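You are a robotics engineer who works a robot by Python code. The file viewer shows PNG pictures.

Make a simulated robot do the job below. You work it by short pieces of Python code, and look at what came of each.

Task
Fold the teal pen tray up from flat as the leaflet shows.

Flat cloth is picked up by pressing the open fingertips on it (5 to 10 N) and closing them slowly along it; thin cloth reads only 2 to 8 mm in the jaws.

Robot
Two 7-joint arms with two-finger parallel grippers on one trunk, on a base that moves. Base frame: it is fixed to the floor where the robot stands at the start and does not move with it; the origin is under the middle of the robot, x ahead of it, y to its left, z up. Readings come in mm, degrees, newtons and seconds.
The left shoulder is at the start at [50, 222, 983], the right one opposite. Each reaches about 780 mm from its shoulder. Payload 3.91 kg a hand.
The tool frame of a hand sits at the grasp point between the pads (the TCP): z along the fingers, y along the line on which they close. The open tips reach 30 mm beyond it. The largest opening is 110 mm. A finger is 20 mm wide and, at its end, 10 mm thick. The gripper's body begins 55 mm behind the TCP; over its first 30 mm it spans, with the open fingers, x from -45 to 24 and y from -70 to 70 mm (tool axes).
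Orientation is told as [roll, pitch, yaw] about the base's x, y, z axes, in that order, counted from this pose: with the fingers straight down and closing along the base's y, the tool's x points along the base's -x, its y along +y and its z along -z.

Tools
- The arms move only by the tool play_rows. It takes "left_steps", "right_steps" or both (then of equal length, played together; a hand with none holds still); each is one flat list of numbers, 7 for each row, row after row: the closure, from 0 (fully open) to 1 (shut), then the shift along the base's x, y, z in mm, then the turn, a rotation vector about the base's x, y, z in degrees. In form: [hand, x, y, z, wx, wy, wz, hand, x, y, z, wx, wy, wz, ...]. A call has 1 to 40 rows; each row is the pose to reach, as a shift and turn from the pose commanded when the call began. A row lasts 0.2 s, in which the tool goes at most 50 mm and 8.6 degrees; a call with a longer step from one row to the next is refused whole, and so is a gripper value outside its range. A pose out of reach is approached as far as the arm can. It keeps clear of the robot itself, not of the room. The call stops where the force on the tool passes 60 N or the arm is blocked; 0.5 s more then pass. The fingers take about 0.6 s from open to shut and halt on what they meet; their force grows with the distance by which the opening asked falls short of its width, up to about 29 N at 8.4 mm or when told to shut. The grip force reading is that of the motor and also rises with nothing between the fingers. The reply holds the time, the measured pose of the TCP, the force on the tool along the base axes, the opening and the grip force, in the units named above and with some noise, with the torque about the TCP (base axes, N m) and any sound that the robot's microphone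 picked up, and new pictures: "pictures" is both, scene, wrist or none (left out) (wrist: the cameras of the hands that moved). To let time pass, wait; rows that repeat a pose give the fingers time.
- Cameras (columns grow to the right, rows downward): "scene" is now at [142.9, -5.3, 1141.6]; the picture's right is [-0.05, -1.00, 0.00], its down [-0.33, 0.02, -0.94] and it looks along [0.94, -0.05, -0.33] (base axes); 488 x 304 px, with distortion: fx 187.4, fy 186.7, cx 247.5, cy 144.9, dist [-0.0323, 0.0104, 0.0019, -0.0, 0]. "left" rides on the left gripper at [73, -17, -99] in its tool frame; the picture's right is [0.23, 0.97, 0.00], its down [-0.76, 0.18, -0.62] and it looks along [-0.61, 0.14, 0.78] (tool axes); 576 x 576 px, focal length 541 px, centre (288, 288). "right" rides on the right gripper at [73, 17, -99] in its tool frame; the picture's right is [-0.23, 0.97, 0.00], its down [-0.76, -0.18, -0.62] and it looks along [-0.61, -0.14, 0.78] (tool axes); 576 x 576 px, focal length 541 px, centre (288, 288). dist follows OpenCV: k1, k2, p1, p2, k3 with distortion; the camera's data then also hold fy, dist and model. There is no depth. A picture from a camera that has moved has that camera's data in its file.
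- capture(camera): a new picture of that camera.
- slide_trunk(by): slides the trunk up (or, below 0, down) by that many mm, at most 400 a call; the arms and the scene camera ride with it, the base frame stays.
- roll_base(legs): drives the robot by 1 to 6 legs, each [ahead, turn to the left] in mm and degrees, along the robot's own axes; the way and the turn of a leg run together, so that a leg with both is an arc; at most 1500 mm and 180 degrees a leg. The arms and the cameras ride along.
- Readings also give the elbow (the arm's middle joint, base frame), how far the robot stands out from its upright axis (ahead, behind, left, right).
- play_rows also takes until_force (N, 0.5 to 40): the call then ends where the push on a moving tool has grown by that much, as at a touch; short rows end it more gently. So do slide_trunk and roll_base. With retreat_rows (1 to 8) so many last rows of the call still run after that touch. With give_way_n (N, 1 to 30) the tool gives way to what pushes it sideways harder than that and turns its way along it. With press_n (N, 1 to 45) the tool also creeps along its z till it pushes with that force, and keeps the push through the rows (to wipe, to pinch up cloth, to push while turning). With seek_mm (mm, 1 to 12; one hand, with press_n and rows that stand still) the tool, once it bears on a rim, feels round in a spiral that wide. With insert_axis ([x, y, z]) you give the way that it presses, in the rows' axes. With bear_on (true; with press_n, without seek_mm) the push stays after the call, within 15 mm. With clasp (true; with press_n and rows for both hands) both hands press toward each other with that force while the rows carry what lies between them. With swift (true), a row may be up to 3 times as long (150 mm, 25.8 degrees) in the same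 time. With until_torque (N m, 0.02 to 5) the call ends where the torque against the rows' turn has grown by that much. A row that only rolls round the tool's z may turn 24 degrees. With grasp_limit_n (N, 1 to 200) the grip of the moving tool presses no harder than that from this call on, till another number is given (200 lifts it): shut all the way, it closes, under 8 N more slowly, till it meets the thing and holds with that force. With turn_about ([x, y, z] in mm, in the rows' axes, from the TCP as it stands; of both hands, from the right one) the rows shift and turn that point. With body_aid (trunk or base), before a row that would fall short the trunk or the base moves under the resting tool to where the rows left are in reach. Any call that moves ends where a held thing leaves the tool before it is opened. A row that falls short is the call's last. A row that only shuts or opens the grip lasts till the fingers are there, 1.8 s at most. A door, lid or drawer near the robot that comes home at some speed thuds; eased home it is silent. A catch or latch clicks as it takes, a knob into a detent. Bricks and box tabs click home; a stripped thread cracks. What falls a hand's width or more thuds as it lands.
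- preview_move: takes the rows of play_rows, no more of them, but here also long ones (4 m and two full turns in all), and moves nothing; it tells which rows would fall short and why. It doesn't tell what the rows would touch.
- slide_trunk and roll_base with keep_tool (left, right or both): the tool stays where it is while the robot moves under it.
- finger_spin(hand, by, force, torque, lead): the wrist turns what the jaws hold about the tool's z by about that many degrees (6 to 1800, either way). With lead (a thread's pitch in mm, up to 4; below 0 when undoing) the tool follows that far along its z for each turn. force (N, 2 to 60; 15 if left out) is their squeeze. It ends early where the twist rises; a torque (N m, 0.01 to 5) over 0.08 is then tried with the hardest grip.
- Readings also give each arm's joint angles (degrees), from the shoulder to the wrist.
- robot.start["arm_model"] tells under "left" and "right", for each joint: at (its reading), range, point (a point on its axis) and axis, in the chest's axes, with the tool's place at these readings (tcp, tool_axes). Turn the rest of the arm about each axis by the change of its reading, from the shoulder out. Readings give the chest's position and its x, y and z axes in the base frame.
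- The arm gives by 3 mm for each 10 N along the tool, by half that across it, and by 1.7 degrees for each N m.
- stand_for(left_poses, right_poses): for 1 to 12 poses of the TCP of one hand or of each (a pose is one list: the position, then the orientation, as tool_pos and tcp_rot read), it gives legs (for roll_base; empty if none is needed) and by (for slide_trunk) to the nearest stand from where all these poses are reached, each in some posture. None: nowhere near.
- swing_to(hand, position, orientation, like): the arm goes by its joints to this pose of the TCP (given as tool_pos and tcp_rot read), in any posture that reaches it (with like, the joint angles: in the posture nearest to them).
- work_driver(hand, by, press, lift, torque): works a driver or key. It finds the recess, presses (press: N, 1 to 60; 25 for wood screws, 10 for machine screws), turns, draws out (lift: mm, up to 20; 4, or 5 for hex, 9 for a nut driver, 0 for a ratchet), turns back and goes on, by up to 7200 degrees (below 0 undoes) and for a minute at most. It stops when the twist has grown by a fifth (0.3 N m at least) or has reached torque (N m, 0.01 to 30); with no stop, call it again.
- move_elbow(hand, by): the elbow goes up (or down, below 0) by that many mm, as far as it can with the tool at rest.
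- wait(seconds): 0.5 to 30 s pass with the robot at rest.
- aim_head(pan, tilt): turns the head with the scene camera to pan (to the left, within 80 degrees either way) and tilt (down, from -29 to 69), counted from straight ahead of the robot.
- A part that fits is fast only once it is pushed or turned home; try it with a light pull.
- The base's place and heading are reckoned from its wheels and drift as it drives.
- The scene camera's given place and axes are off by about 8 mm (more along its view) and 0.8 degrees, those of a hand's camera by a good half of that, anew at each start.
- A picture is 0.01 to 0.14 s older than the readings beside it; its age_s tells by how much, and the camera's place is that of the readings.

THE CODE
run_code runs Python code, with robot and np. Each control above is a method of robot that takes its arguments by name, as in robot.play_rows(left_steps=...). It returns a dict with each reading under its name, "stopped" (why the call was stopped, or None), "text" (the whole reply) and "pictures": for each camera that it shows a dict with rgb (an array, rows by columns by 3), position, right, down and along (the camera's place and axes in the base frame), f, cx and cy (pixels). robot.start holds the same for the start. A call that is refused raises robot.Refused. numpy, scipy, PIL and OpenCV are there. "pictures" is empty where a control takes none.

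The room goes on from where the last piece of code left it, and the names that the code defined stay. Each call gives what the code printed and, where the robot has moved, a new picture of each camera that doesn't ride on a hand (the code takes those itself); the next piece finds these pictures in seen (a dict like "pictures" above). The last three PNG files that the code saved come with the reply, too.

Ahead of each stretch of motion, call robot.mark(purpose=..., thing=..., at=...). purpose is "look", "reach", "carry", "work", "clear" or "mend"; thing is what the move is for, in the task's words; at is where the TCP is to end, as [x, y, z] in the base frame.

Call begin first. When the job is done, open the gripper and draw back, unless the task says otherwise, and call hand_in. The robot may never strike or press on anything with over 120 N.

Request:
begin()

```text
The code runs in /workdir/runs/start0.
time: 0.0
left_tool_pos: [386.6, 117.8, 1122.8]
left_tcp_rot: [0.1, 0.0, 0.0]
left_wrist_force: [-1.0, 0.1, 0.7]
left_wrist_torque: [-0.02, -0.03, 0.04]
left_opening: 109.9
left_gripper_force: 0.1
left_joint angles: [135.2, 25.5, -91.1, 77.3, -51.7, 115.2, -119.7]
left_elbow: [245.0, 330.8, 1179.8]
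right_tool_pos: [292.6, -174.4, 1136.1]
right_tcp_rot: [0.0, 0.0, -0.1]
right_wrist_force: [-0.4, -0.3, -0.5]
right_wrist_torque: [-0.04, -0.03, 0.0]
right_opening: 110.2
right_gripper_force: 0.1
right_joint angles: [150.0, 40.1, -97.3, 95.5, -38.7, 115.2, -115.6]
right_elbow: [172.5, -402.9, 1191.3]
trunk travel left (down, up): [-225.0, 257.0]
robot x, y, heading: [0.0, 0.7, 0.2]
stands out: [432.0, 293.0, 395.0, 464.0]
chest position: [-0.2, -0.4, 983.1]
chest axes: [[1.0, 0.0, 0.0], [0.0, 1.0, 0.0], [0.0, 0.0, 1.0]]
head pan, tilt: [-2.9, 19.5]
at 0 s; pictures: scene
```

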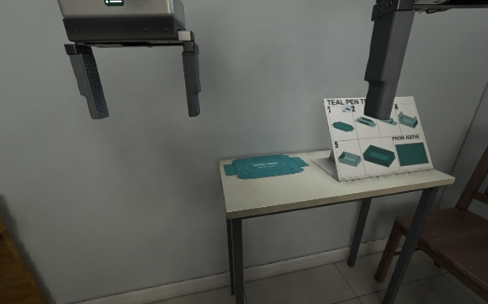

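```python
import numpy as np, cv2
from PIL import Image
print(robot.start.keys())
for k,v in robot.start.items():
    if k not in('pictures','text'): print(k, v)
def save(pic,name,scale=1,crop=None):
    im=Image.fromarray(pic['rgb'])
    if crop: im=im.crop(crop)
    if scale!=1: im=im.resize((int(im.width*scale),int(im.height*scale)),Image.LANCZOS)
    im.save(name)
r=robot.capture(camera='scene')
print(r['pictures']['scene'].keys())
p=r['pictures']['scene']
print({k:v for k,v in p.items() if k!='rgb'})
save(p,'s0.png',4,(200,80,480,230))
r=robot.capture(camera='left'); save(r['pictures']['left'],'l0.png')
r=robot.capture(camera='right'); save(r['pictures']['right'],'r0.png')
```

```text
dict_keys(['stopped', 'text', 'time', 'left_tool_pos', 'left_tcp_rot', 'left_wrist_force', 'left_wrist_torque', 'left_opening', 'left_gripper_force', 'left_joint angles', 'left_elbow', 'right_tool_pos', 'right_tcp_rot', 'right_wrist_force', 'right_wrist_torque', 'right_opening', 'right_gripper_force', 'right_joint angles', 'right_elbow', 'trunk travel left (down, up)', 'robot x, y, heading', 'stands out', 'chest position', 'chest axes', 'head pan, tilt', 'pictures', 'arm_model'])
stopped None
time 0.0
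left_tool_pos [386.6, 117.8, 1122.8]
left_tcp_rot [0.1, 0.0, 0.0]
left_wrist_force [-1.0, 0.1, 0.7]
left_wrist_torque [-0.02, -0.03, 0.04]
left_opening 109.9
left_gripper_force 0.1
left_joint angles [135.2, 25.5, -91.1, 77.3, -51.7, 115.2, -119.7]
left_elbow [245.0, 330.8, 1179.8]
right_tool_pos [292.6, -174.4, 1136.1]
right_tcp_rot [0.0, 0.0, -0.1]
right_wrist_force [-0.4, -0.3, -0.5]
right_wrist_torque [-0.04, -0.03, 0.0]
right_opening 110.2
right_gripper_force 0.1
right_joint angles [150.0, 40.1, -97.3, 95.5, -38.7, 115.2, -115.6]
right_elbow [172.5, -402.9, 1191.3]
trunk travel left (down, up) [-225.0, 257.0]
robot x, y, heading [0.0, 0.7, 0.2]
stands out [432.0, 293.0, 395.0, 464.0]
chest position [-0.2, -0.4, 983.1]
chest axes [[1.0, 0.0, 0.0], [0.0, 1.0, 0.0], [0.0, 0.0, 1.0]]
head pan, tilt [-2.9, 19.5]
arm_model {'left': {'at': [135.17, 25.49, -91.06, 77.29, -51.74, 115.16, -119.65], 'range': [[-66.0, 170.0], [-23.0, 147.0], [-147.0, 147.0], [2.0, 144.0], [-164.0, 164.0], [-115.0, 115.0], [-172.0, 172.0]], 'point': [[50.0, 157.8, 0.0], [50.0, 222.2, 0.0], [106.8, 260.7, 57.2], [245.7, 332.3, 196.3], [298.1, 272.2, 246.8], [386.0, 118.4, 330.2], [386.0, 118.3, 275.2]], 'axis': [[0.0, -1.0, 0.0], [-0.7092, 0.0, 0.7051], [-0.6364, -0.4304, -0.6401], [0.7034, 0.0166, -0.7106], [-0.4487, 0.7857, -0.4258], [0.8684, 0.4959, -0.0002], [-0.0002, 0.0008, 1.0]], 'slides': [False, False, False, False, False, False, False], 'tcp': [386.0, 118.2, 140.2], 'tool_axes': [[-1.0, -0.0013, -0.0002], [-0.0013, 1.0, -0.0008], [0.0002, -0.0008, -1.0]]}, 'right': {'at': [150.04, 40.15, -97.27, 95.5, -38.71, 115.16, -115.56], 'range': [[-66.0, 170.0], [-23.0, 147.0], [-147.0, 147.0], [2.0, 144.0], [-164.0, 164.0], [-115.0, 115.0], [-172.0, 172.0]], 'point': [[50.0, -157.8, 0.0], [50.0,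 -222.2, 0.0], [84.1, -279.8, 59.1], [172.2, -399.0, 206.9], [216.6, -335.1, 260.2], [293.0, -175.2, 343.5], [293.0, -175.2, 288.5]], 'axis': [[0.0, -1.0, 0.0], [0.8664, 0.0, -0.4994], [0.3817, -0.6448, 0.6623], [-0.8187, 0.0967, 0.566], [0.3904, 0.8165, 0.4252], [-0.9022, 0.4314, 0.0], [0.0, 0.0001, -1.0]], 'slides': [False, False, False, False, False, False, False], 'tcp': [293.0, -175.2, 153.5], 'tool_axes': [[-1.0, -0.0001, 0.0], [-0.0001, 1.0, 0.0001], [0.0, 0.0001, -1.0]]}}
dict_keys(['position', 'right', 'down', 'along', 'f', 'cx', 'cy', 'fy', 'dist', 'model', 'age_s', 'rgb'])
{'position': array([ 142.9,   -5.3, 1141.6]), 'right': array([-0.0514, -0.9987,  0.    ]), 'down': array([-0.3326,  0.0171, -0.9429]), 'along': array([ 0.9417, -0.0484, -0.3331]), 'f': 187.4, 'cx': 247.5, 'cy': 144.9, 'fy': 186.7, 'dist': array([-0.0323,  0.0104,  0.0019, -0.    ,  0.    ]), 'model': 'radial', 'age_s': 0.026}
at 0 s; pictures: s0.png, l0.png, r0.png
```

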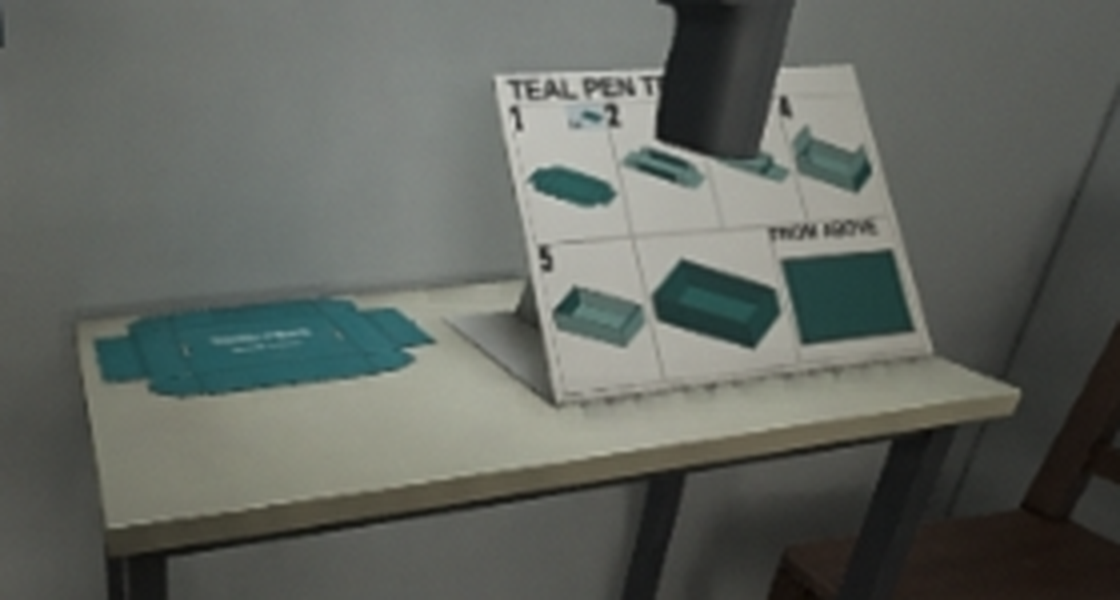

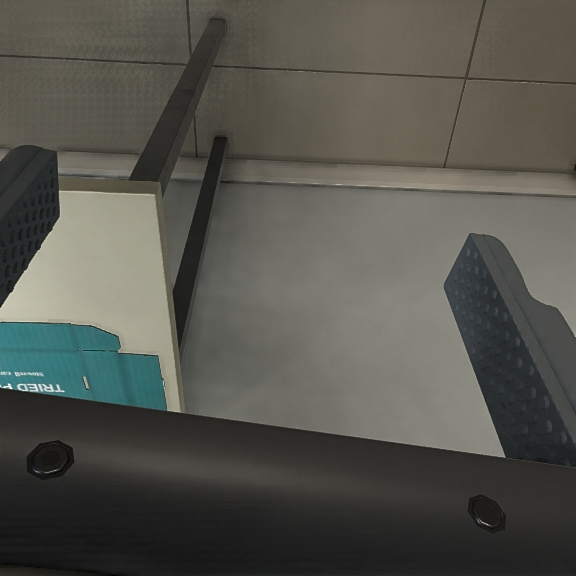

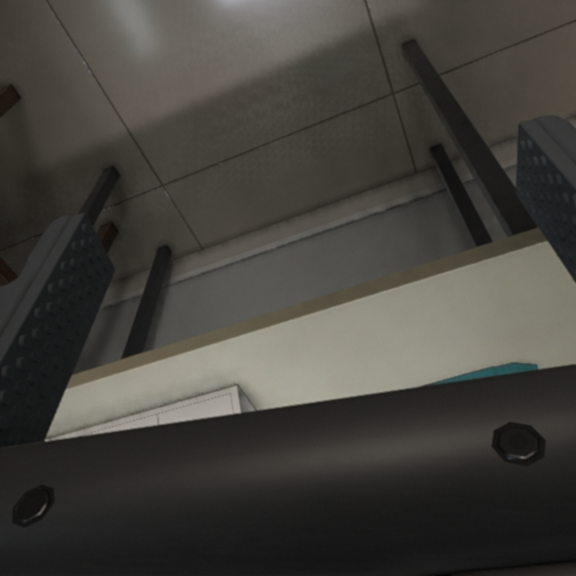

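```python
def ray(p,u,v):
    x=(u-p['cx'])/p['f']; y=(v-p['cy'])/p.get('fy',p['f'])
    if p.get('dist') is not None:
        K=np.array([[p['f'],0,p['cx']],[0,p.get('fy',p['f']),p['cy']],[0,0,1.]])
        x,y=cv2.undistortPoints(np.array([[[u,v]]],float),K,np.array(p['dist'],float))[0,0]
    d=np.array(p['along'])+x*np.array(p['right'])+y*np.array(p['down'])
    return np.array(p['position'],float),d/np.linalg.norm(d)
def onz(p,u,v,z):
    o,d=ray(p,u,v); return o+d*(z-o[2])/d[2]
def proj(p,P):
    P=np.atleast_2d(np.array(P,float))-np.array(p['position'])
    c=np.stack([P@np.array(p['right']),P@np.array(p['down']),P@np.array(p['along'])],1)
    K=np.array([[p['f'],0,p['cx']],[0,p.get('fy',p['f']),p['cy']],[0,0,1.]])
    dist=np.array(p['dist'],float) if p.get('dist') is not None else np.zeros(5)
    return cv2.projectPoints(c,np.zeros(3),np.zeros(3),K,dist)[0][:,0]
def tri(*obs):
    A=np.zeros((3,3));b=np.zeros(3);rs=[]
    for p,u,v in obs:
        o,d=ray(p,u,v);M=np.eye(3)-np.outer(d,d);A+=M;b+=M@o;rs.append((o,d))
    X=np.linalg.solve(A,b)
    return X,[float(np.linalg.norm(np.cross(X-o,d))) for o,d in rs]
np.set_printoptions(precision=1,suppress=True,linewidth=160)
S0=robot.capture(camera='scene')['pictures']['scene']
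L0=robot.capture(camera='left')['pictures']['left']
R0=robot.capture(camera='right')['pictures']['right']
print({k:v for k,v in L0.items() if k!='rgb'})
print({k:v for k,v in R0.items() if k!='rgb'})
save(L0,'l0.png',4,(0,160,240,420))
save(S0,'s0.png',8,(210,140,330,230))
print(tri((S0,226.5,212),(L0,160.5,194)))
print(tri((S0,235,304-100),(L0,218,20)))
```

```text
{'position': array([ 312.5,  101.5, 1220.8]), 'right': array([-0.2,  1. , -0. ]), 'down': array([0.8, 0.2, 0.6]), 'along': array([ 0.6,  0.1, -0.8]), 'f': 540.7, 'cx': 288.0, 'cy': 288.0, 'age_s': 0.027}
{'position': array([ 220.7, -157. , 1236.5]), 'right': array([0.2, 1. , 0. ]), 'down': array([ 0.8, -0.2,  0.6]), 'along': array([ 0.6, -0.1, -0.8]), 'f': 540.7, 'cx': 288.0, 'cy': 288.0, 'age_s': 0.043}
(array([573.9,  37. , 787.5]), [6.376269020068579, 6.376269020068612])
(array([380.7,  42.3, 955.9]), [41.1506279120588, 41.150627912058795])
at 0 s; pictures: l0.png, s0.png
```

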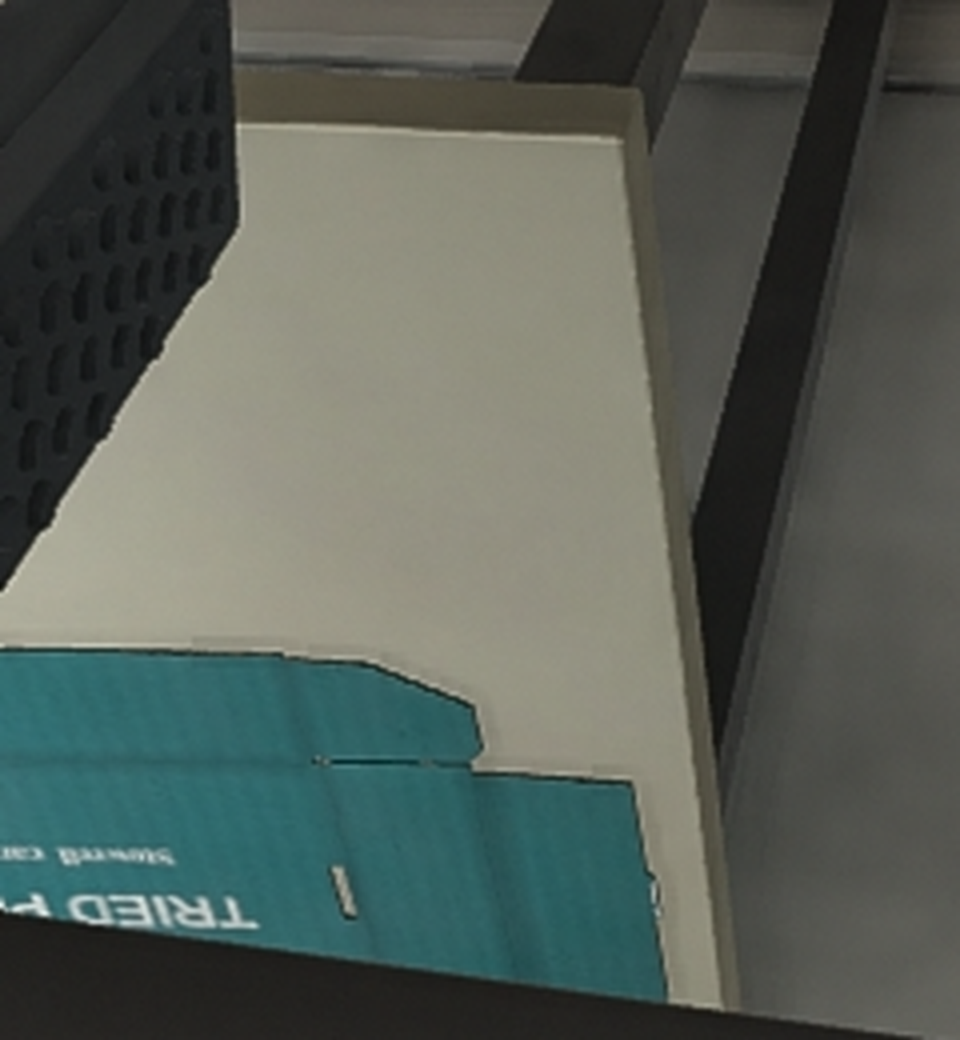

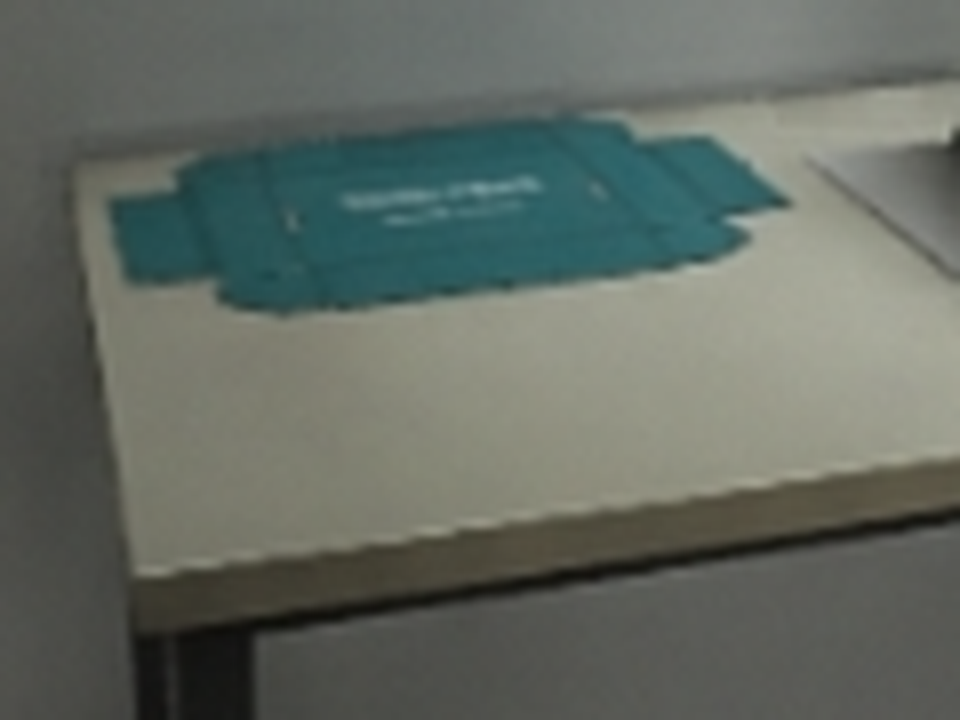

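```python
def sp(x,y): return (S0,210+x/8-.5,140+y/8-.5)
def lp(x,y): return (L0,x/4-.5,160+y/4-.5)
for n,a,b in [('corner',(133,577),(622,140)),('slot',(292,218),(343,892)),('innerwall near corner',(125,283),(632,783)),('ear',(222,300),(475,707)),('ear2',(283,316),(370,663))]:
    print(n,tri(sp(*a),lp(*b)))
for z in (720,750,780):
  print(z)
  for n,(u,v) in dict(fl=(226.6,212),fr=(455,177.5),bl=(219.5,160),b1=(223.5,165),b2=(225.5,175.3),b3=(308.7,165.6),b4=(298,157),leaf_l=(339.5,181),leaf_r=(433,168.5),leaf_back=(311,159.5)).items():
    print('  ',n,onz(S0,u,v,z))
```

```text
corner (array([571.4,  35.3, 792.3]), [3.770843136211702, 3.7708431362118624])
slot (array([847. , -29.1, 791.5]), [7.342446263756482, 7.342446263756432])
innerwall near corner (array([774.8,  52.3, 795.8]), [6.225781851474802, 6.225781851474705])
ear (array([756.6,   7.2, 795. ]), [7.11703850746198, 7.1170385074619125])
ear2 (array([752.6, -21.7, 788.4]), [6.1807689189953665, 6.180768918995353])
720
   fl [661.6  38.2 720. ]
   fr [  839.2 -1000.1   720. ]
   bl [1093.   100.1  720. ]
   b1 [1028.1   73.7  720. ]
   b2 [917.   56.8 720. ]
   b3 [ 998.  -365.2  720. ]
   b4 [1112.1 -344.3  720. ]
   leaf_l [ 838.3 -445.5  720. ]
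   leaf_r [ 931.5 -988.8  720. ]
   leaf_back [1073.6 -405.9  720. ]
750
   fl [624.7  35.1 750. ]
   fr [ 789.7 -929.3  750. ]
   bl [1025.4   92.6  750. ]
   b1 [965.1  68.  750. ]
   b2 [861.9  52.4 750. ]
   b3 [ 937.2 -339.6  750. ]
   b4 [1043.2 -320.2  750. ]
   leaf_l [ 788.9 -414.2  750. ]
   leaf_r [ 875.3 -918.8  750. ]
   leaf_back [1007.4 -377.4  750. ]
780
   fl [587.8  32.  780. ]
   fr [ 740.1 -858.5  780. ]
   bl [957.8  85.1 780. ]
   b1 [902.1  62.4 780. ]
   b2 [806.8  48.  780. ]
   b3 [ 876.3 -314.   780. ]
   b4 [ 974.2 -296.1  780. ]
   leaf_l [ 739.4 -382.9  780. ]
   leaf_r [ 819.2 -848.9  780. ]
   leaf_back [ 941.2 -348.9  780. ]
at 0 s; pictures: none, as the robot has not moved
```

```python
robot.mark(purpose='look',thing='table and teal pen tray blank',at=[386.6,117.8,1122.8])
r=robot.aim_head(pan=0,tilt=50)
print(r['text'])
S1=r['pictures']['scene']; save(S1,'s1.png',2.5)
print({k:v for k,v in S1.items() if k!='rgb'})
```

```text
time: 1.4
left_tool_pos: [386.6, 117.8, 1122.8]
left_tcp_rot: [0.1, 0.0, 0.0]
left_wrist_force: [-0.6, -0.6, -1.2]
left_wrist_torque: [0.02, -0.03, -0.03]
left_opening: 109.9
left_gripper_force: 0.0
left_joint angles: [135.2, 25.5, -91.1, 77.3, -51.7, 115.2, -119.7]
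left_elbow: [245.0, 330.8, 1179.8]
right_tool_pos: [292.6, -174.4, 1136.1]
right_tcp_rot: [0.0, 0.0, -0.1]
right_wrist_force: [0.4, 0.1, -0.1]
right_wrist_torque: [-0.01, 0.03, -0.02]
right_opening: 110.2
right_gripper_force: 0.1
right_joint angles: [150.0, 40.1, -97.3, 95.5, -38.7, 115.2, -115.6]
right_elbow: [172.5, -402.9, 1191.3]
trunk travel left (down, up): [-225.0, 257.0]
robot x, y, heading: [0.0, 0.7, 0.2]
stands out: [432.0, 293.0, 395.0, 464.0]
chest position: [-0.2, -0.4, 983.1]
chest axes: [[1.0, 0.0, 0.0], [0.0, 1.0, 0.0], [0.0, 0.0, 1.0]]
head pan, tilt: [-0.1, 50.0]
{'position': array([ 123.7,   -0.1, 1090.6]), 'right': array([-0., -1.,  0.]), 'down': array([-0.8,  0. , -0.6]), 'along': array([ 0.6, -0. , -0.8]), 'f': 187.4, 'cx': 247.5, 'cy': 144.9, 'fy': 186.7, 'dist': array([-0.,  0.,  0., -0.,  0.]), 'model': 'radial', 'age_s': 0.024}
at 1 s; pictures: scene, s1.png
```

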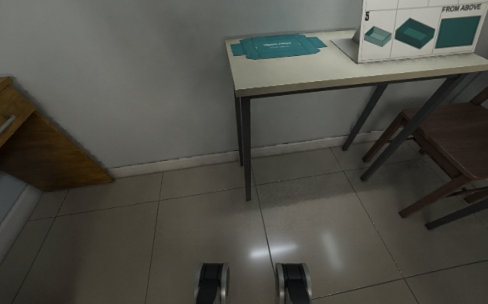

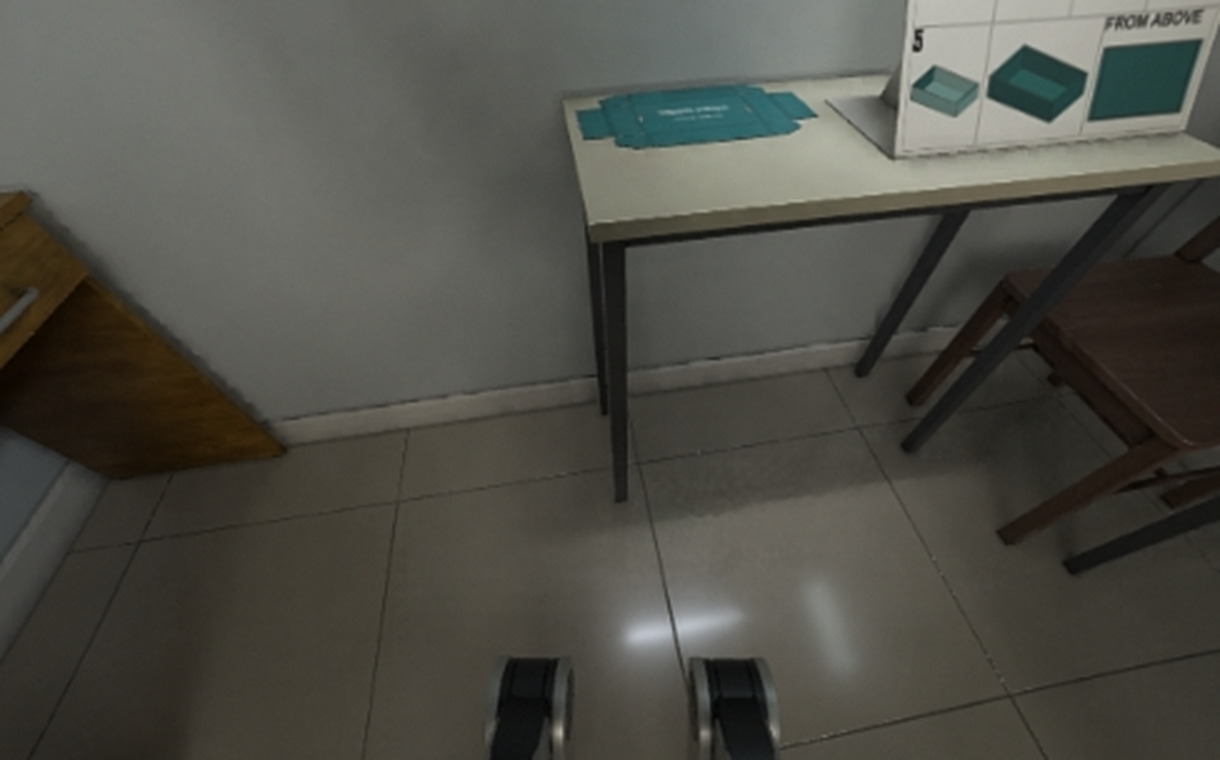

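```python
for n,(u,v) in dict(legFL=(621,501),legBL=(604,415),legFR=(907,451),legBR=(861,376),wall1=(290,447),wall2=(830,367),chair=(1005,543),chair2=(914,404),thing=(1070,574)).items():
    print(n,onz(S1,u/2.5-.3,v/2.5-.3,0))
for z in (760,780,800):
    print(z,[onz(S1,u/2.5-.3,v/2.5-.3,z) for u,v in [(589,226),(563,100),(1215,162),(895,157),(1186,131)]])
print(tri((S0,226.2,211.6),(S1,589/2.5-.3,226/2.5-.3),(L0,155,194.5)))
for z in (300,500,600): print([onz(S1,u/2.5-.3,v/2.5-.3,z) for u,v in [(495,657),(770,657)]])
for x in (700,800,900,950):
    try:
        r=robot.stand_for(left_poses=[[x,0,800,0,0,10]],right_poses=[[x+40,-250,800,0,0,10]])
        print(x,r['text'])
    except Exception as e: print(e)
```

```text
legFL [597.7  -4.6   0. ]
legBL [849.   41.7   0. ]
legFR [ 732.7 -763.     0. ]
legBR [ 986.9 -724.3    0. ]
wall1 [747.1 879.7   0. ]
wall2 [1021.8 -640.6    0. ]
chair [ 489.4 -899.2    0. ]
chair2 [ 884.4 -844.     0. ]
thing [  420.  -1010.4     0. ]
760 [array([621.5,  36.5, 760. ]), array([1017.7,   99.4,  760. ]), array([ 799.9, -899.7,  760. ]), array([ 806.8, -415.4,  760. ]), array([ 907.9, -943.1,  760. ])]
780 [array([591.4,  34.3, 780. ]), array([963.6,  93.4, 780. ]), array([ 759. , -845.2,  780. ]), array([ 765.5, -390.3,  780. ]), array([ 860.5, -886. ,  780. ])]
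800 [array([561.3,  32.1, 800. ]), array([909.5,  87.4, 800. ]), array([ 718.1, -790.8,  800. ]), array([ 724.2, -365.2,  800. ]), array([ 813., -829.,  800.])]
(array([571.6,  34.4, 792.5]), [3.0570017318490588, 1.6681495159352624, 4.700300730884699])
[array([228.6, 180.5, 300. ]), array([ 227.6, -218.9,  300. ])]
[array([202. , 134.8, 500. ]), array([ 201.3, -163.6,  500. ])]
[array([188.8, 112. , 600. ]), array([ 188.2, -135.9,  600. ])]
700 legs: [[0.0, -18.4], [237.2, 0.0], [0.0, 18.4]]
by: 0.0
800 legs: [[0.0, -33.7], [540.8, 0.0], [0.0, 33.7]]
by: 0.0
900 legs: [[0.0, -33.7], [540.8, 0.0], [0.0, 48.7]]
by: 0.0
950 legs: [[0.0, -35.5], [645.2, 0.0], [0.0, 50.5]]
by: -100.0
at 1 s; pictures: scene
```

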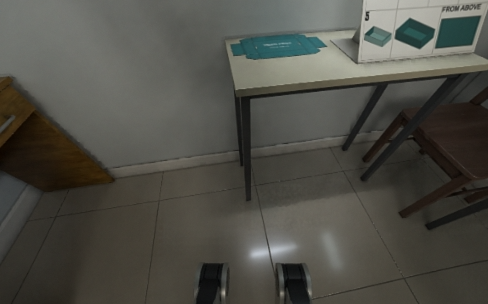

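```python
tx,ty=330,-222
a=np.degrees(np.arctan2(ty-0.7,tx)); d=np.hypot(tx,ty-0.7)
robot.mark(purpose='reach',thing='teal pen tray blank',at=[690,-38,1123])
r=robot.roll_base(legs=[[0,a-0.2],[d,0],[0,10.1-a]])
print(r['text'])
S2=r['pictures']['scene']; save(S2,'s2.png',2.5)
L2=robot.capture(camera='left')['pictures']['left']; R2=robot.capture(camera='right')['pictures']['right']
Image.fromarray(L2['rgb'][::-1,::-1]).resize((1152,1152),Image.LANCZOS).save('l2.png')
Image.fromarray(R2['rgb'][::-1,::-1]).resize((1152,1152),Image.LANCZOS).save('r2.png')
```

```text
time: 7.6
left_tool_pos: [705.3, -45.3, 1122.0]
left_tcp_rot: [-0.1, 0.0, 9.1]
left_wrist_force: [0.3, -1.1, 0.2]
left_wrist_torque: [-0.03, -0.01, 0.03]
left_opening: 109.9
left_gripper_force: 0.1
left_joint angles: [135.1, 25.5, -90.9, 77.4, -51.8, 115.2, -119.6]
left_elbow: [531.2, 145.6, 1180.8]
right_tool_pos: [660.7, -349.9, 1137.5]
right_tcp_rot: [0.1, 0.0, 9.0]
right_wrist_force: [-0.8, -0.4, 0.9]
right_wrist_torque: [0.0, -0.05, 0.02]
right_opening: 110.2
right_gripper_force: 0.0
right_joint angles: [149.9, 40.1, -97.1, 95.4, -38.8, 115.2, -115.5]
right_elbow: [579.5, -589.7, 1190.7]
trunk travel left (down, up): [-225.0, 257.0]
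robot x, y, heading: [342.2, -218.7, 9.4]
stands out: [432.0, 293.0, 395.0, 464.0]
chest position: [345.4, -222.3, 983.6]
chest axes: [[0.9877, 0.1564, 0.0], [-0.1564, 0.9877, 0.0001], [0.0, -0.0001, 1.0]]
head pan, tilt: [-0.1, 50.0]
at 8 s; pictures: scene, s2.png, l2.png, r2.png
```

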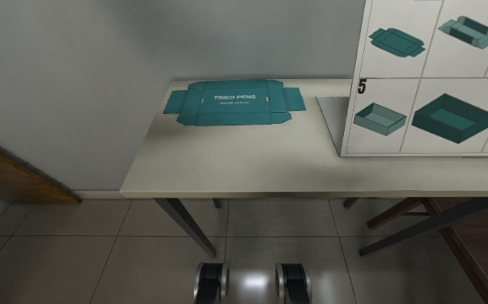

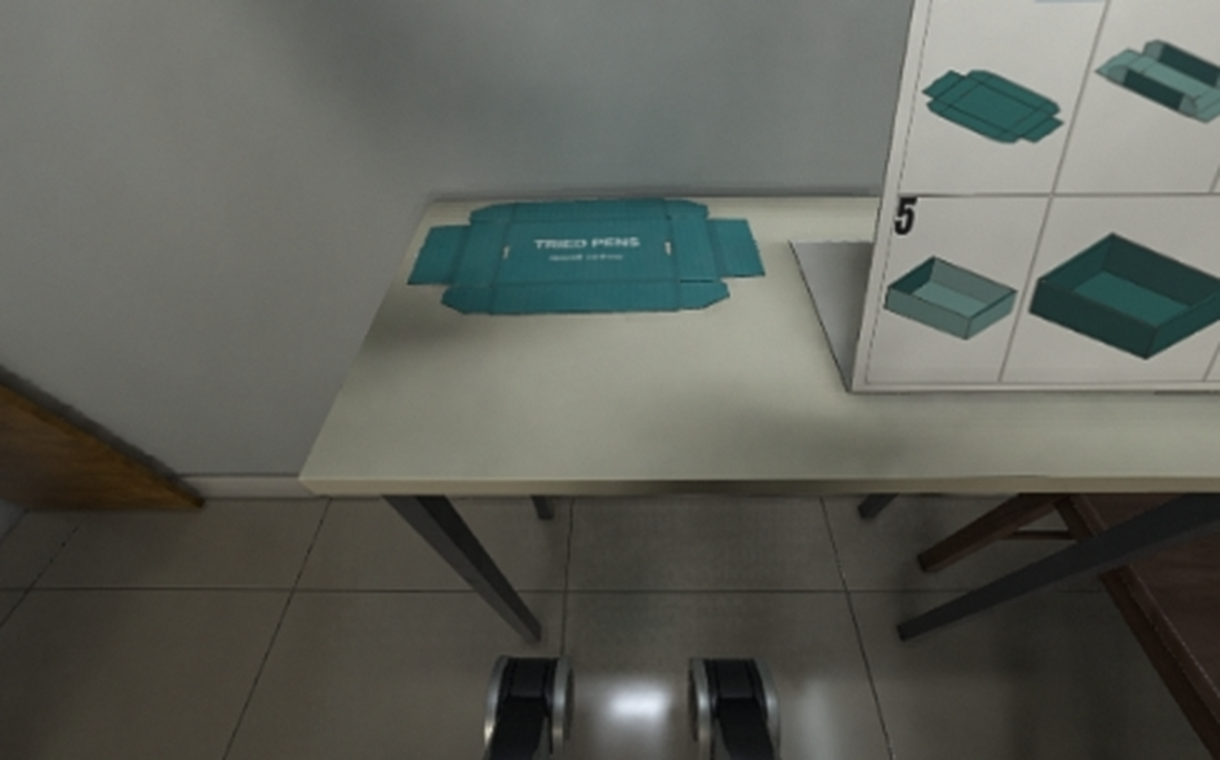

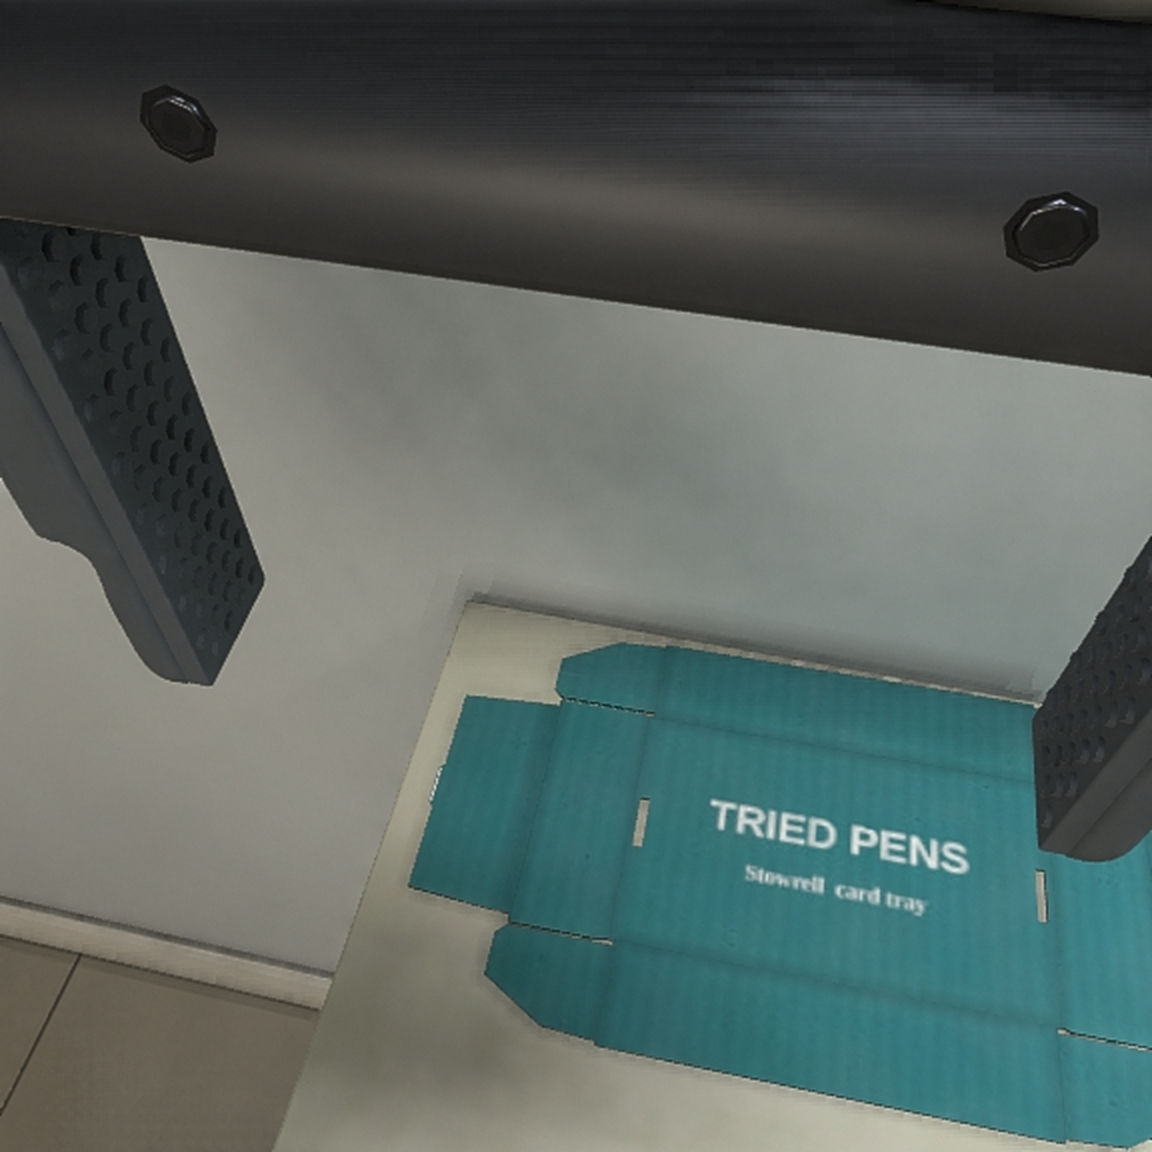

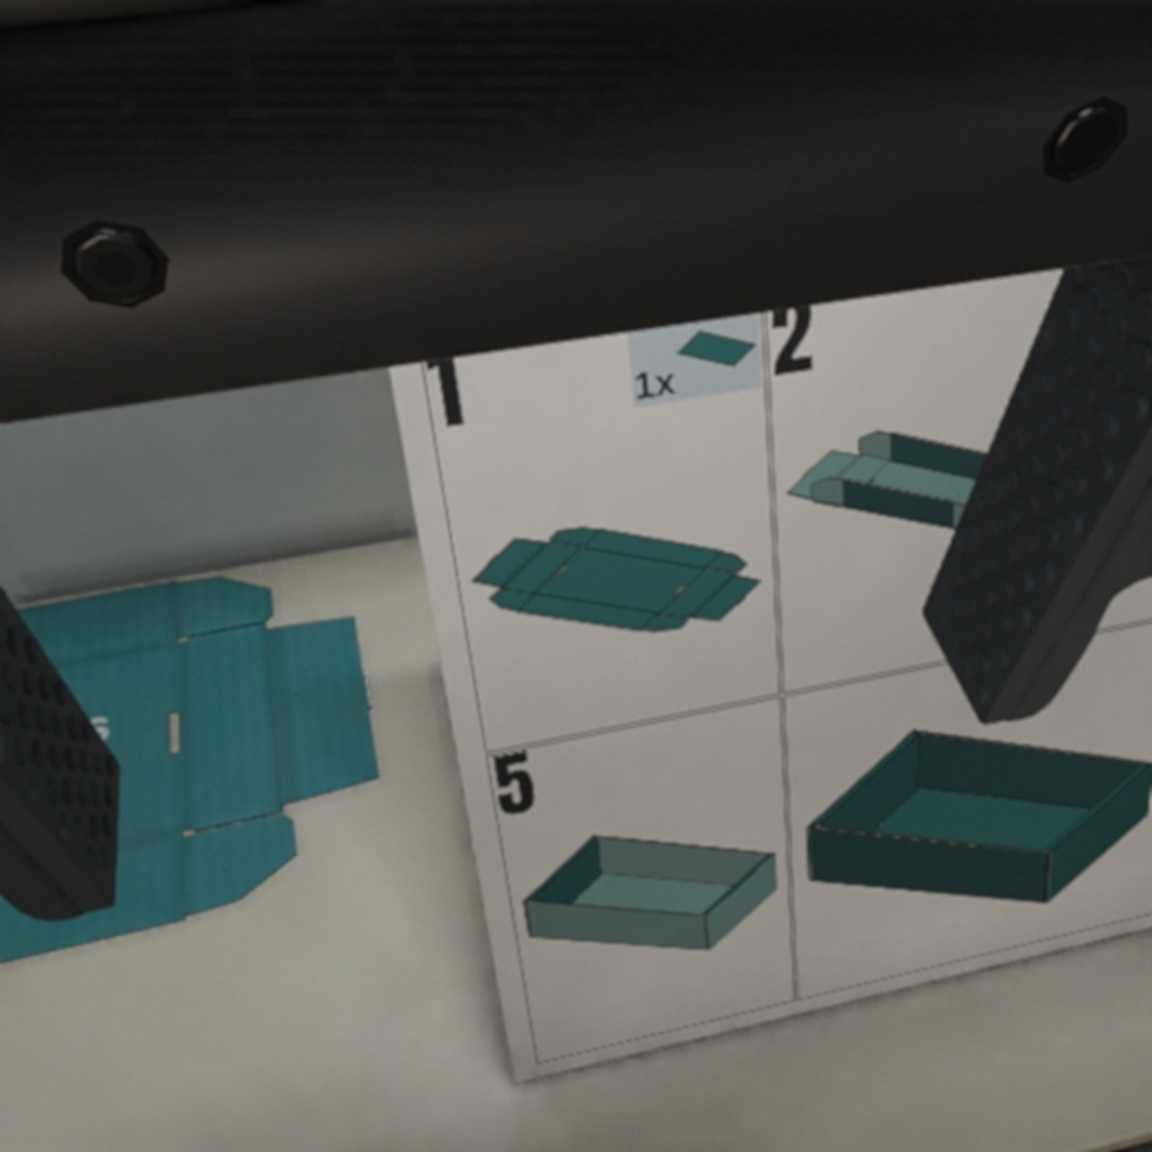

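```python
def fl(p,x,y,s=2): return (p,575-(x/s-.25),575-(y/s-.25))
def s2(x,y): return (S2,x/2.5-.3,y/2.5-.3)
pts={'slotR':[fl(L2,1041,896),fl(R2,174,733),s2(668,248)],
 'nearR':[fl(L2,1062,1031),fl(R2,189,833)],
 'nearRedge':[fl(L2,1065,1142),fl(R2,187,919)],
 'slotL':[fl(L2,641,822),s2(506,252)],
 'innerLn':[fl(L2,409,886),s2(406,284)],
 'innerRn':[fl(R2,378,777),s2(765,276)],
 'tableBL':[fl(L2,468,601),s2(434,200)]}
for k,v in pts.items(): print(k,tri(*v))
from scipy.spatial.transform import Rotation as Rot
TH=9.2
RW=Rot.from_euler('z',TH,degrees=True).as_matrix()
OW=np.array([345.,-222,0])
def W(p): return (np.array(p,float)-OW)@RW
def B(p): return np.array(p,float)@RW.T+OW
def rect(p,z,x0,x1,y0,y1,s=3,grid=20):
    xs=np.arange(x1,x0,-1/s); ys=np.arange(y1,y0,-1/s)
    X,Y=np.meshgrid(xs,ys,indexing='ij')
    P=B(np.stack([X.ravel(),Y.ravel(),np.full(X.size,z)],1))
    uv=proj(p,P).reshape(X.shape+(2,)).astype(np.float32)
    im=cv2.remap(p['rgb'],uv[...,0],uv[...,1],cv2.INTER_CUBIC)
    im=np.ascontiguousarray(im)
    if grid:
        for x in range(int(np.ceil(x0/grid))*grid,int(x1),grid):
            r_=int(round((x1-x)*s)); cv2.line(im,(0,r_),(8,r_),(255,255,0),1); cv2.putText(im,str(x),(10,r_+4),0,0.4,(255,255,0),1)
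            for y in range(int(np.ceil(y0/grid))*grid,int(y1),grid):
                cv2.circle(im,(int(round((y1-y)*s)),r_),1,(255,0,0),-1)
        for y in range(int(np.ceil(y0/grid))*grid,int(y1),grid):
            c=int(round((y1-y)*s)); cv2.line(im,(c,0),(c,8),(255,255,0),1); cv2.putText(im,str(y),(c-14,20),0,0.4,(255,255,0),1)
    return im
for n,p in (('a',L2),('b',R2),('c',S2)):
    Image.fromarray(rect(p,790,380,640,-230,250)).save(n+'.png')
```

```text
slotR (array([ 855.2, -184.6,  809.4]), [7.358831727875996, 7.642924304994435, 6.672328621195384])
nearR (array([ 805.9, -195. ,  809.5]), [7.032103613732928, 7.032103613732889])
nearRedge (array([ 768.2, -200.1,  809.9]), [7.403641766669603, 7.403641766669609])
slotL (array([840.3, -25. , 795.3]), [1.1342146247456084, 1.13421462474542])
innerLn (array([776.6,  53.8, 796.4]), [0.2165626567899657, 0.21656265678995815])
innerRn (array([ 809.2, -278.7,  824. ]), [2.5574745275762885, 2.5574745275762085])
tableBL (array([919.3,  91.1, 798. ]), [4.358621279601016, 4.358621279601123])
at 8 s; pictures: a.png, b.png, c.png
```

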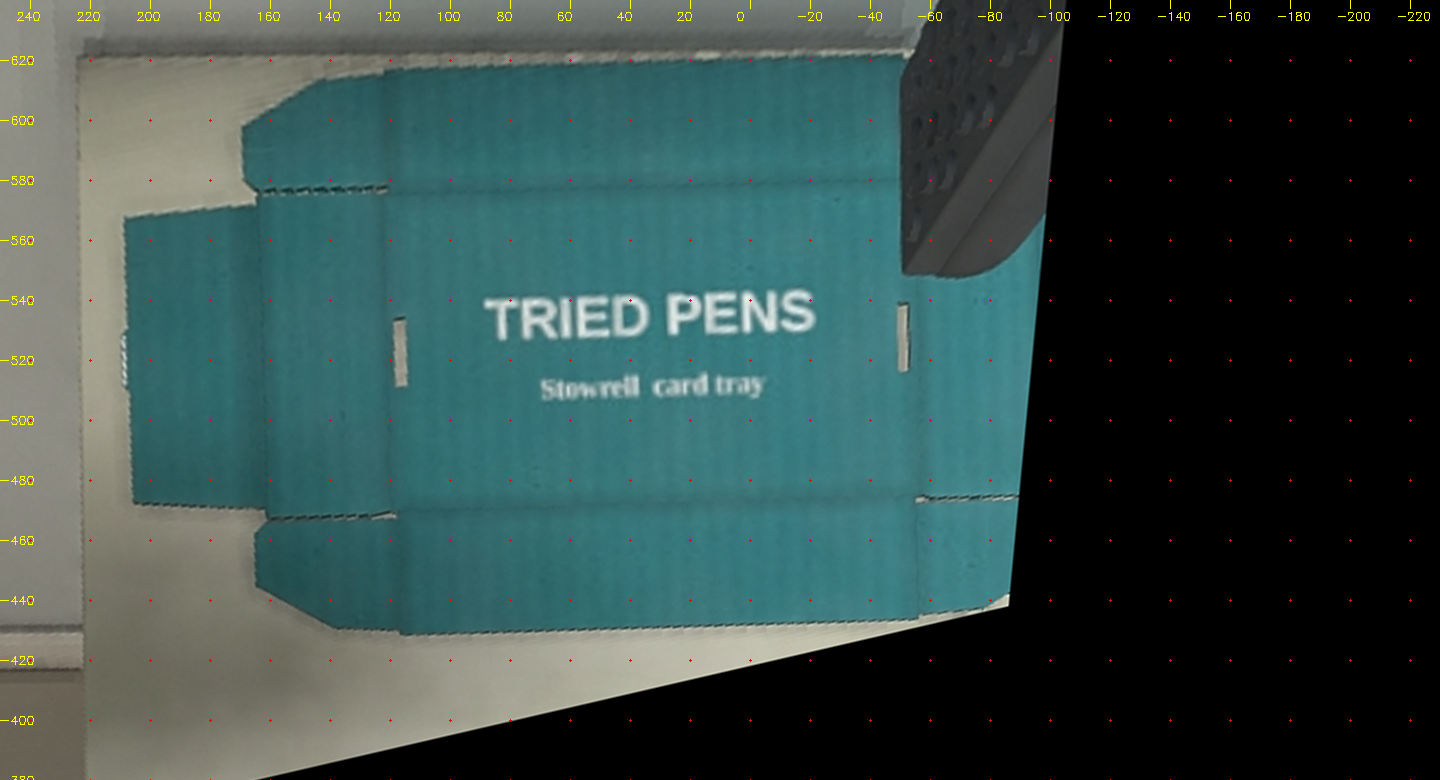

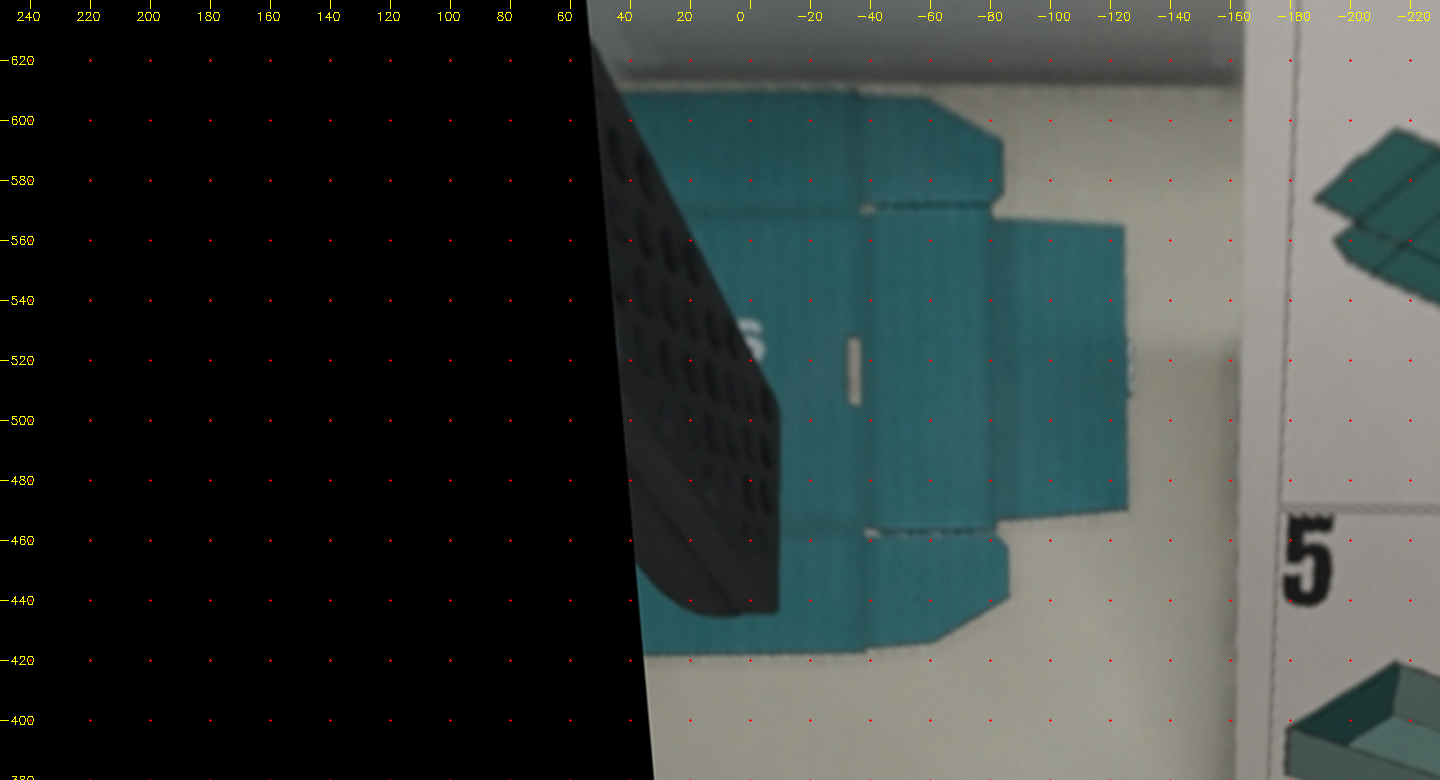

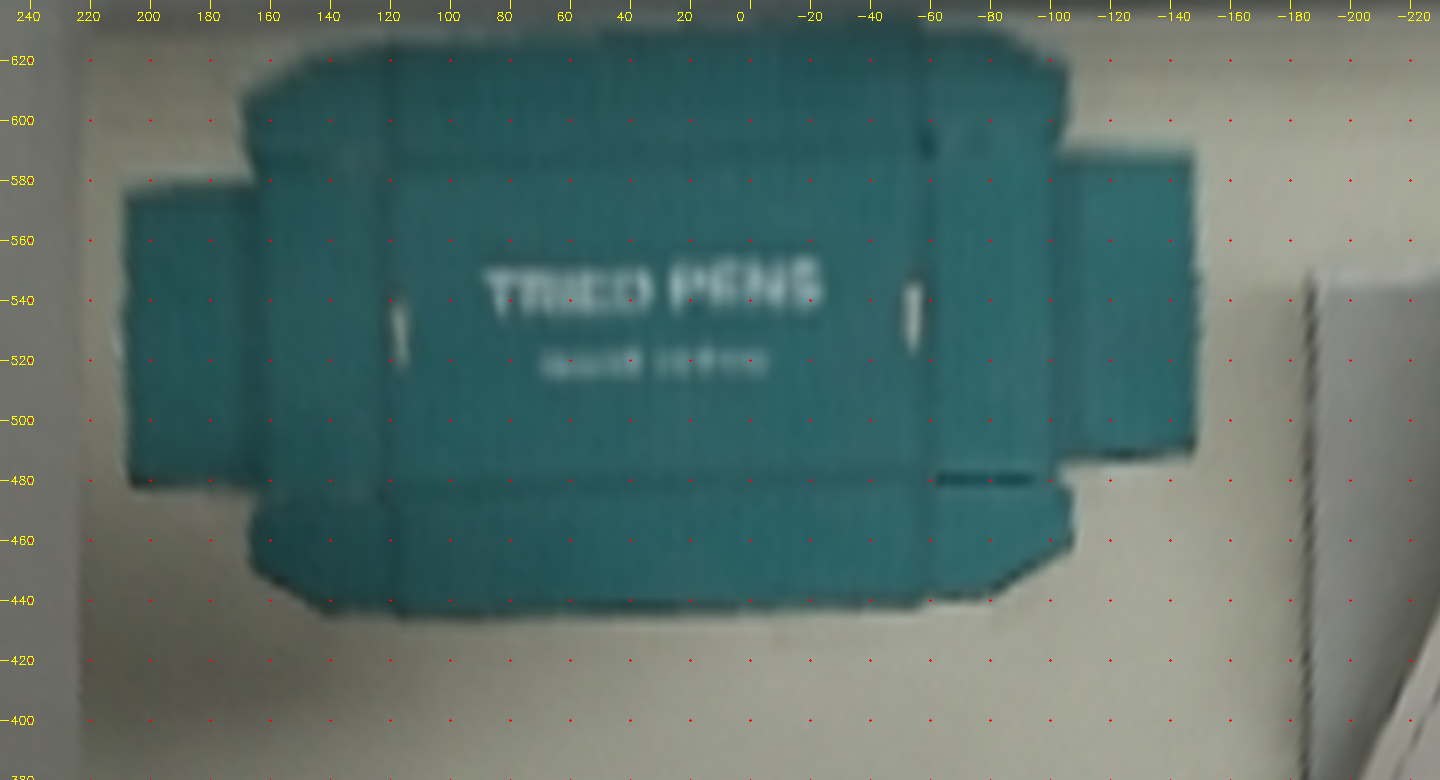

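```python
def avg(cam,n=6):
    ps=[robot.capture(camera=cam)['pictures'][cam] for _ in range(n)]
    p=dict(ps[-1]); p['rgb']=np.mean([q['rgb'].astype(float) for q in ps],0).round().astype(np.uint8); return p
L2=avg('left'); R2=avg('right'); S2=avg('scene')
def gam(a,g=0.55): return (255*(a/255.)**g).astype(np.uint8)
f=gam(L2['rgb'][::-1,::-1]); g=gam(R2['rgb'][::-1,::-1])
a=np.hstack([f[220:360,10:150],f[310:450,436:576]]); b=np.hstack([g[340:480,0:140],g[240:380,436:576]])
Image.fromarray(np.vstack([a,b])).resize((1260,1260),Image.BICUBIC).save('a.png')
Image.fromarray(gam(S0['rgb'][0:135,50:215])).resize((165*7,135*7),Image.BICUBIC).save('b.png')
for n,(u,v) in dict(FL=(301,478),front=(1200,476),leafFL=(852,390),leafback=(790,241)).items(): print(n,W(onz(S2,u/2.5-.3,v/2.5-.3,795)))
# leaflet points from first and present scene pictures
for n,o in dict(leafFL=[(S0,339.2,181),s2(852,390)],five=[(S0,336,144.3),s2(905,216)],mid=[(S0,358,139.5),s2(1053,195)]).items():
    X,e=tri(*o); print(n,W(X),e)
```

```text
FL [267.9 218.3 795. ]
front [ 265.9 -408.   795. ]
leafFL [ 341.6 -186.   795. ]
leafback [ 539.7 -184.7  795. ]
leafFL [ 329.2 -182.7  806.5] [5.532915775163548, 5.532915775163589]
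five [ 374.1 -183.   928.1] [4.269123732582586, 4.269123732582633]
mid [ 415.1 -310.3  922.3] [4.927134688003981, 4.927134688004063]
at 8 s; pictures: a.png, b.png
```

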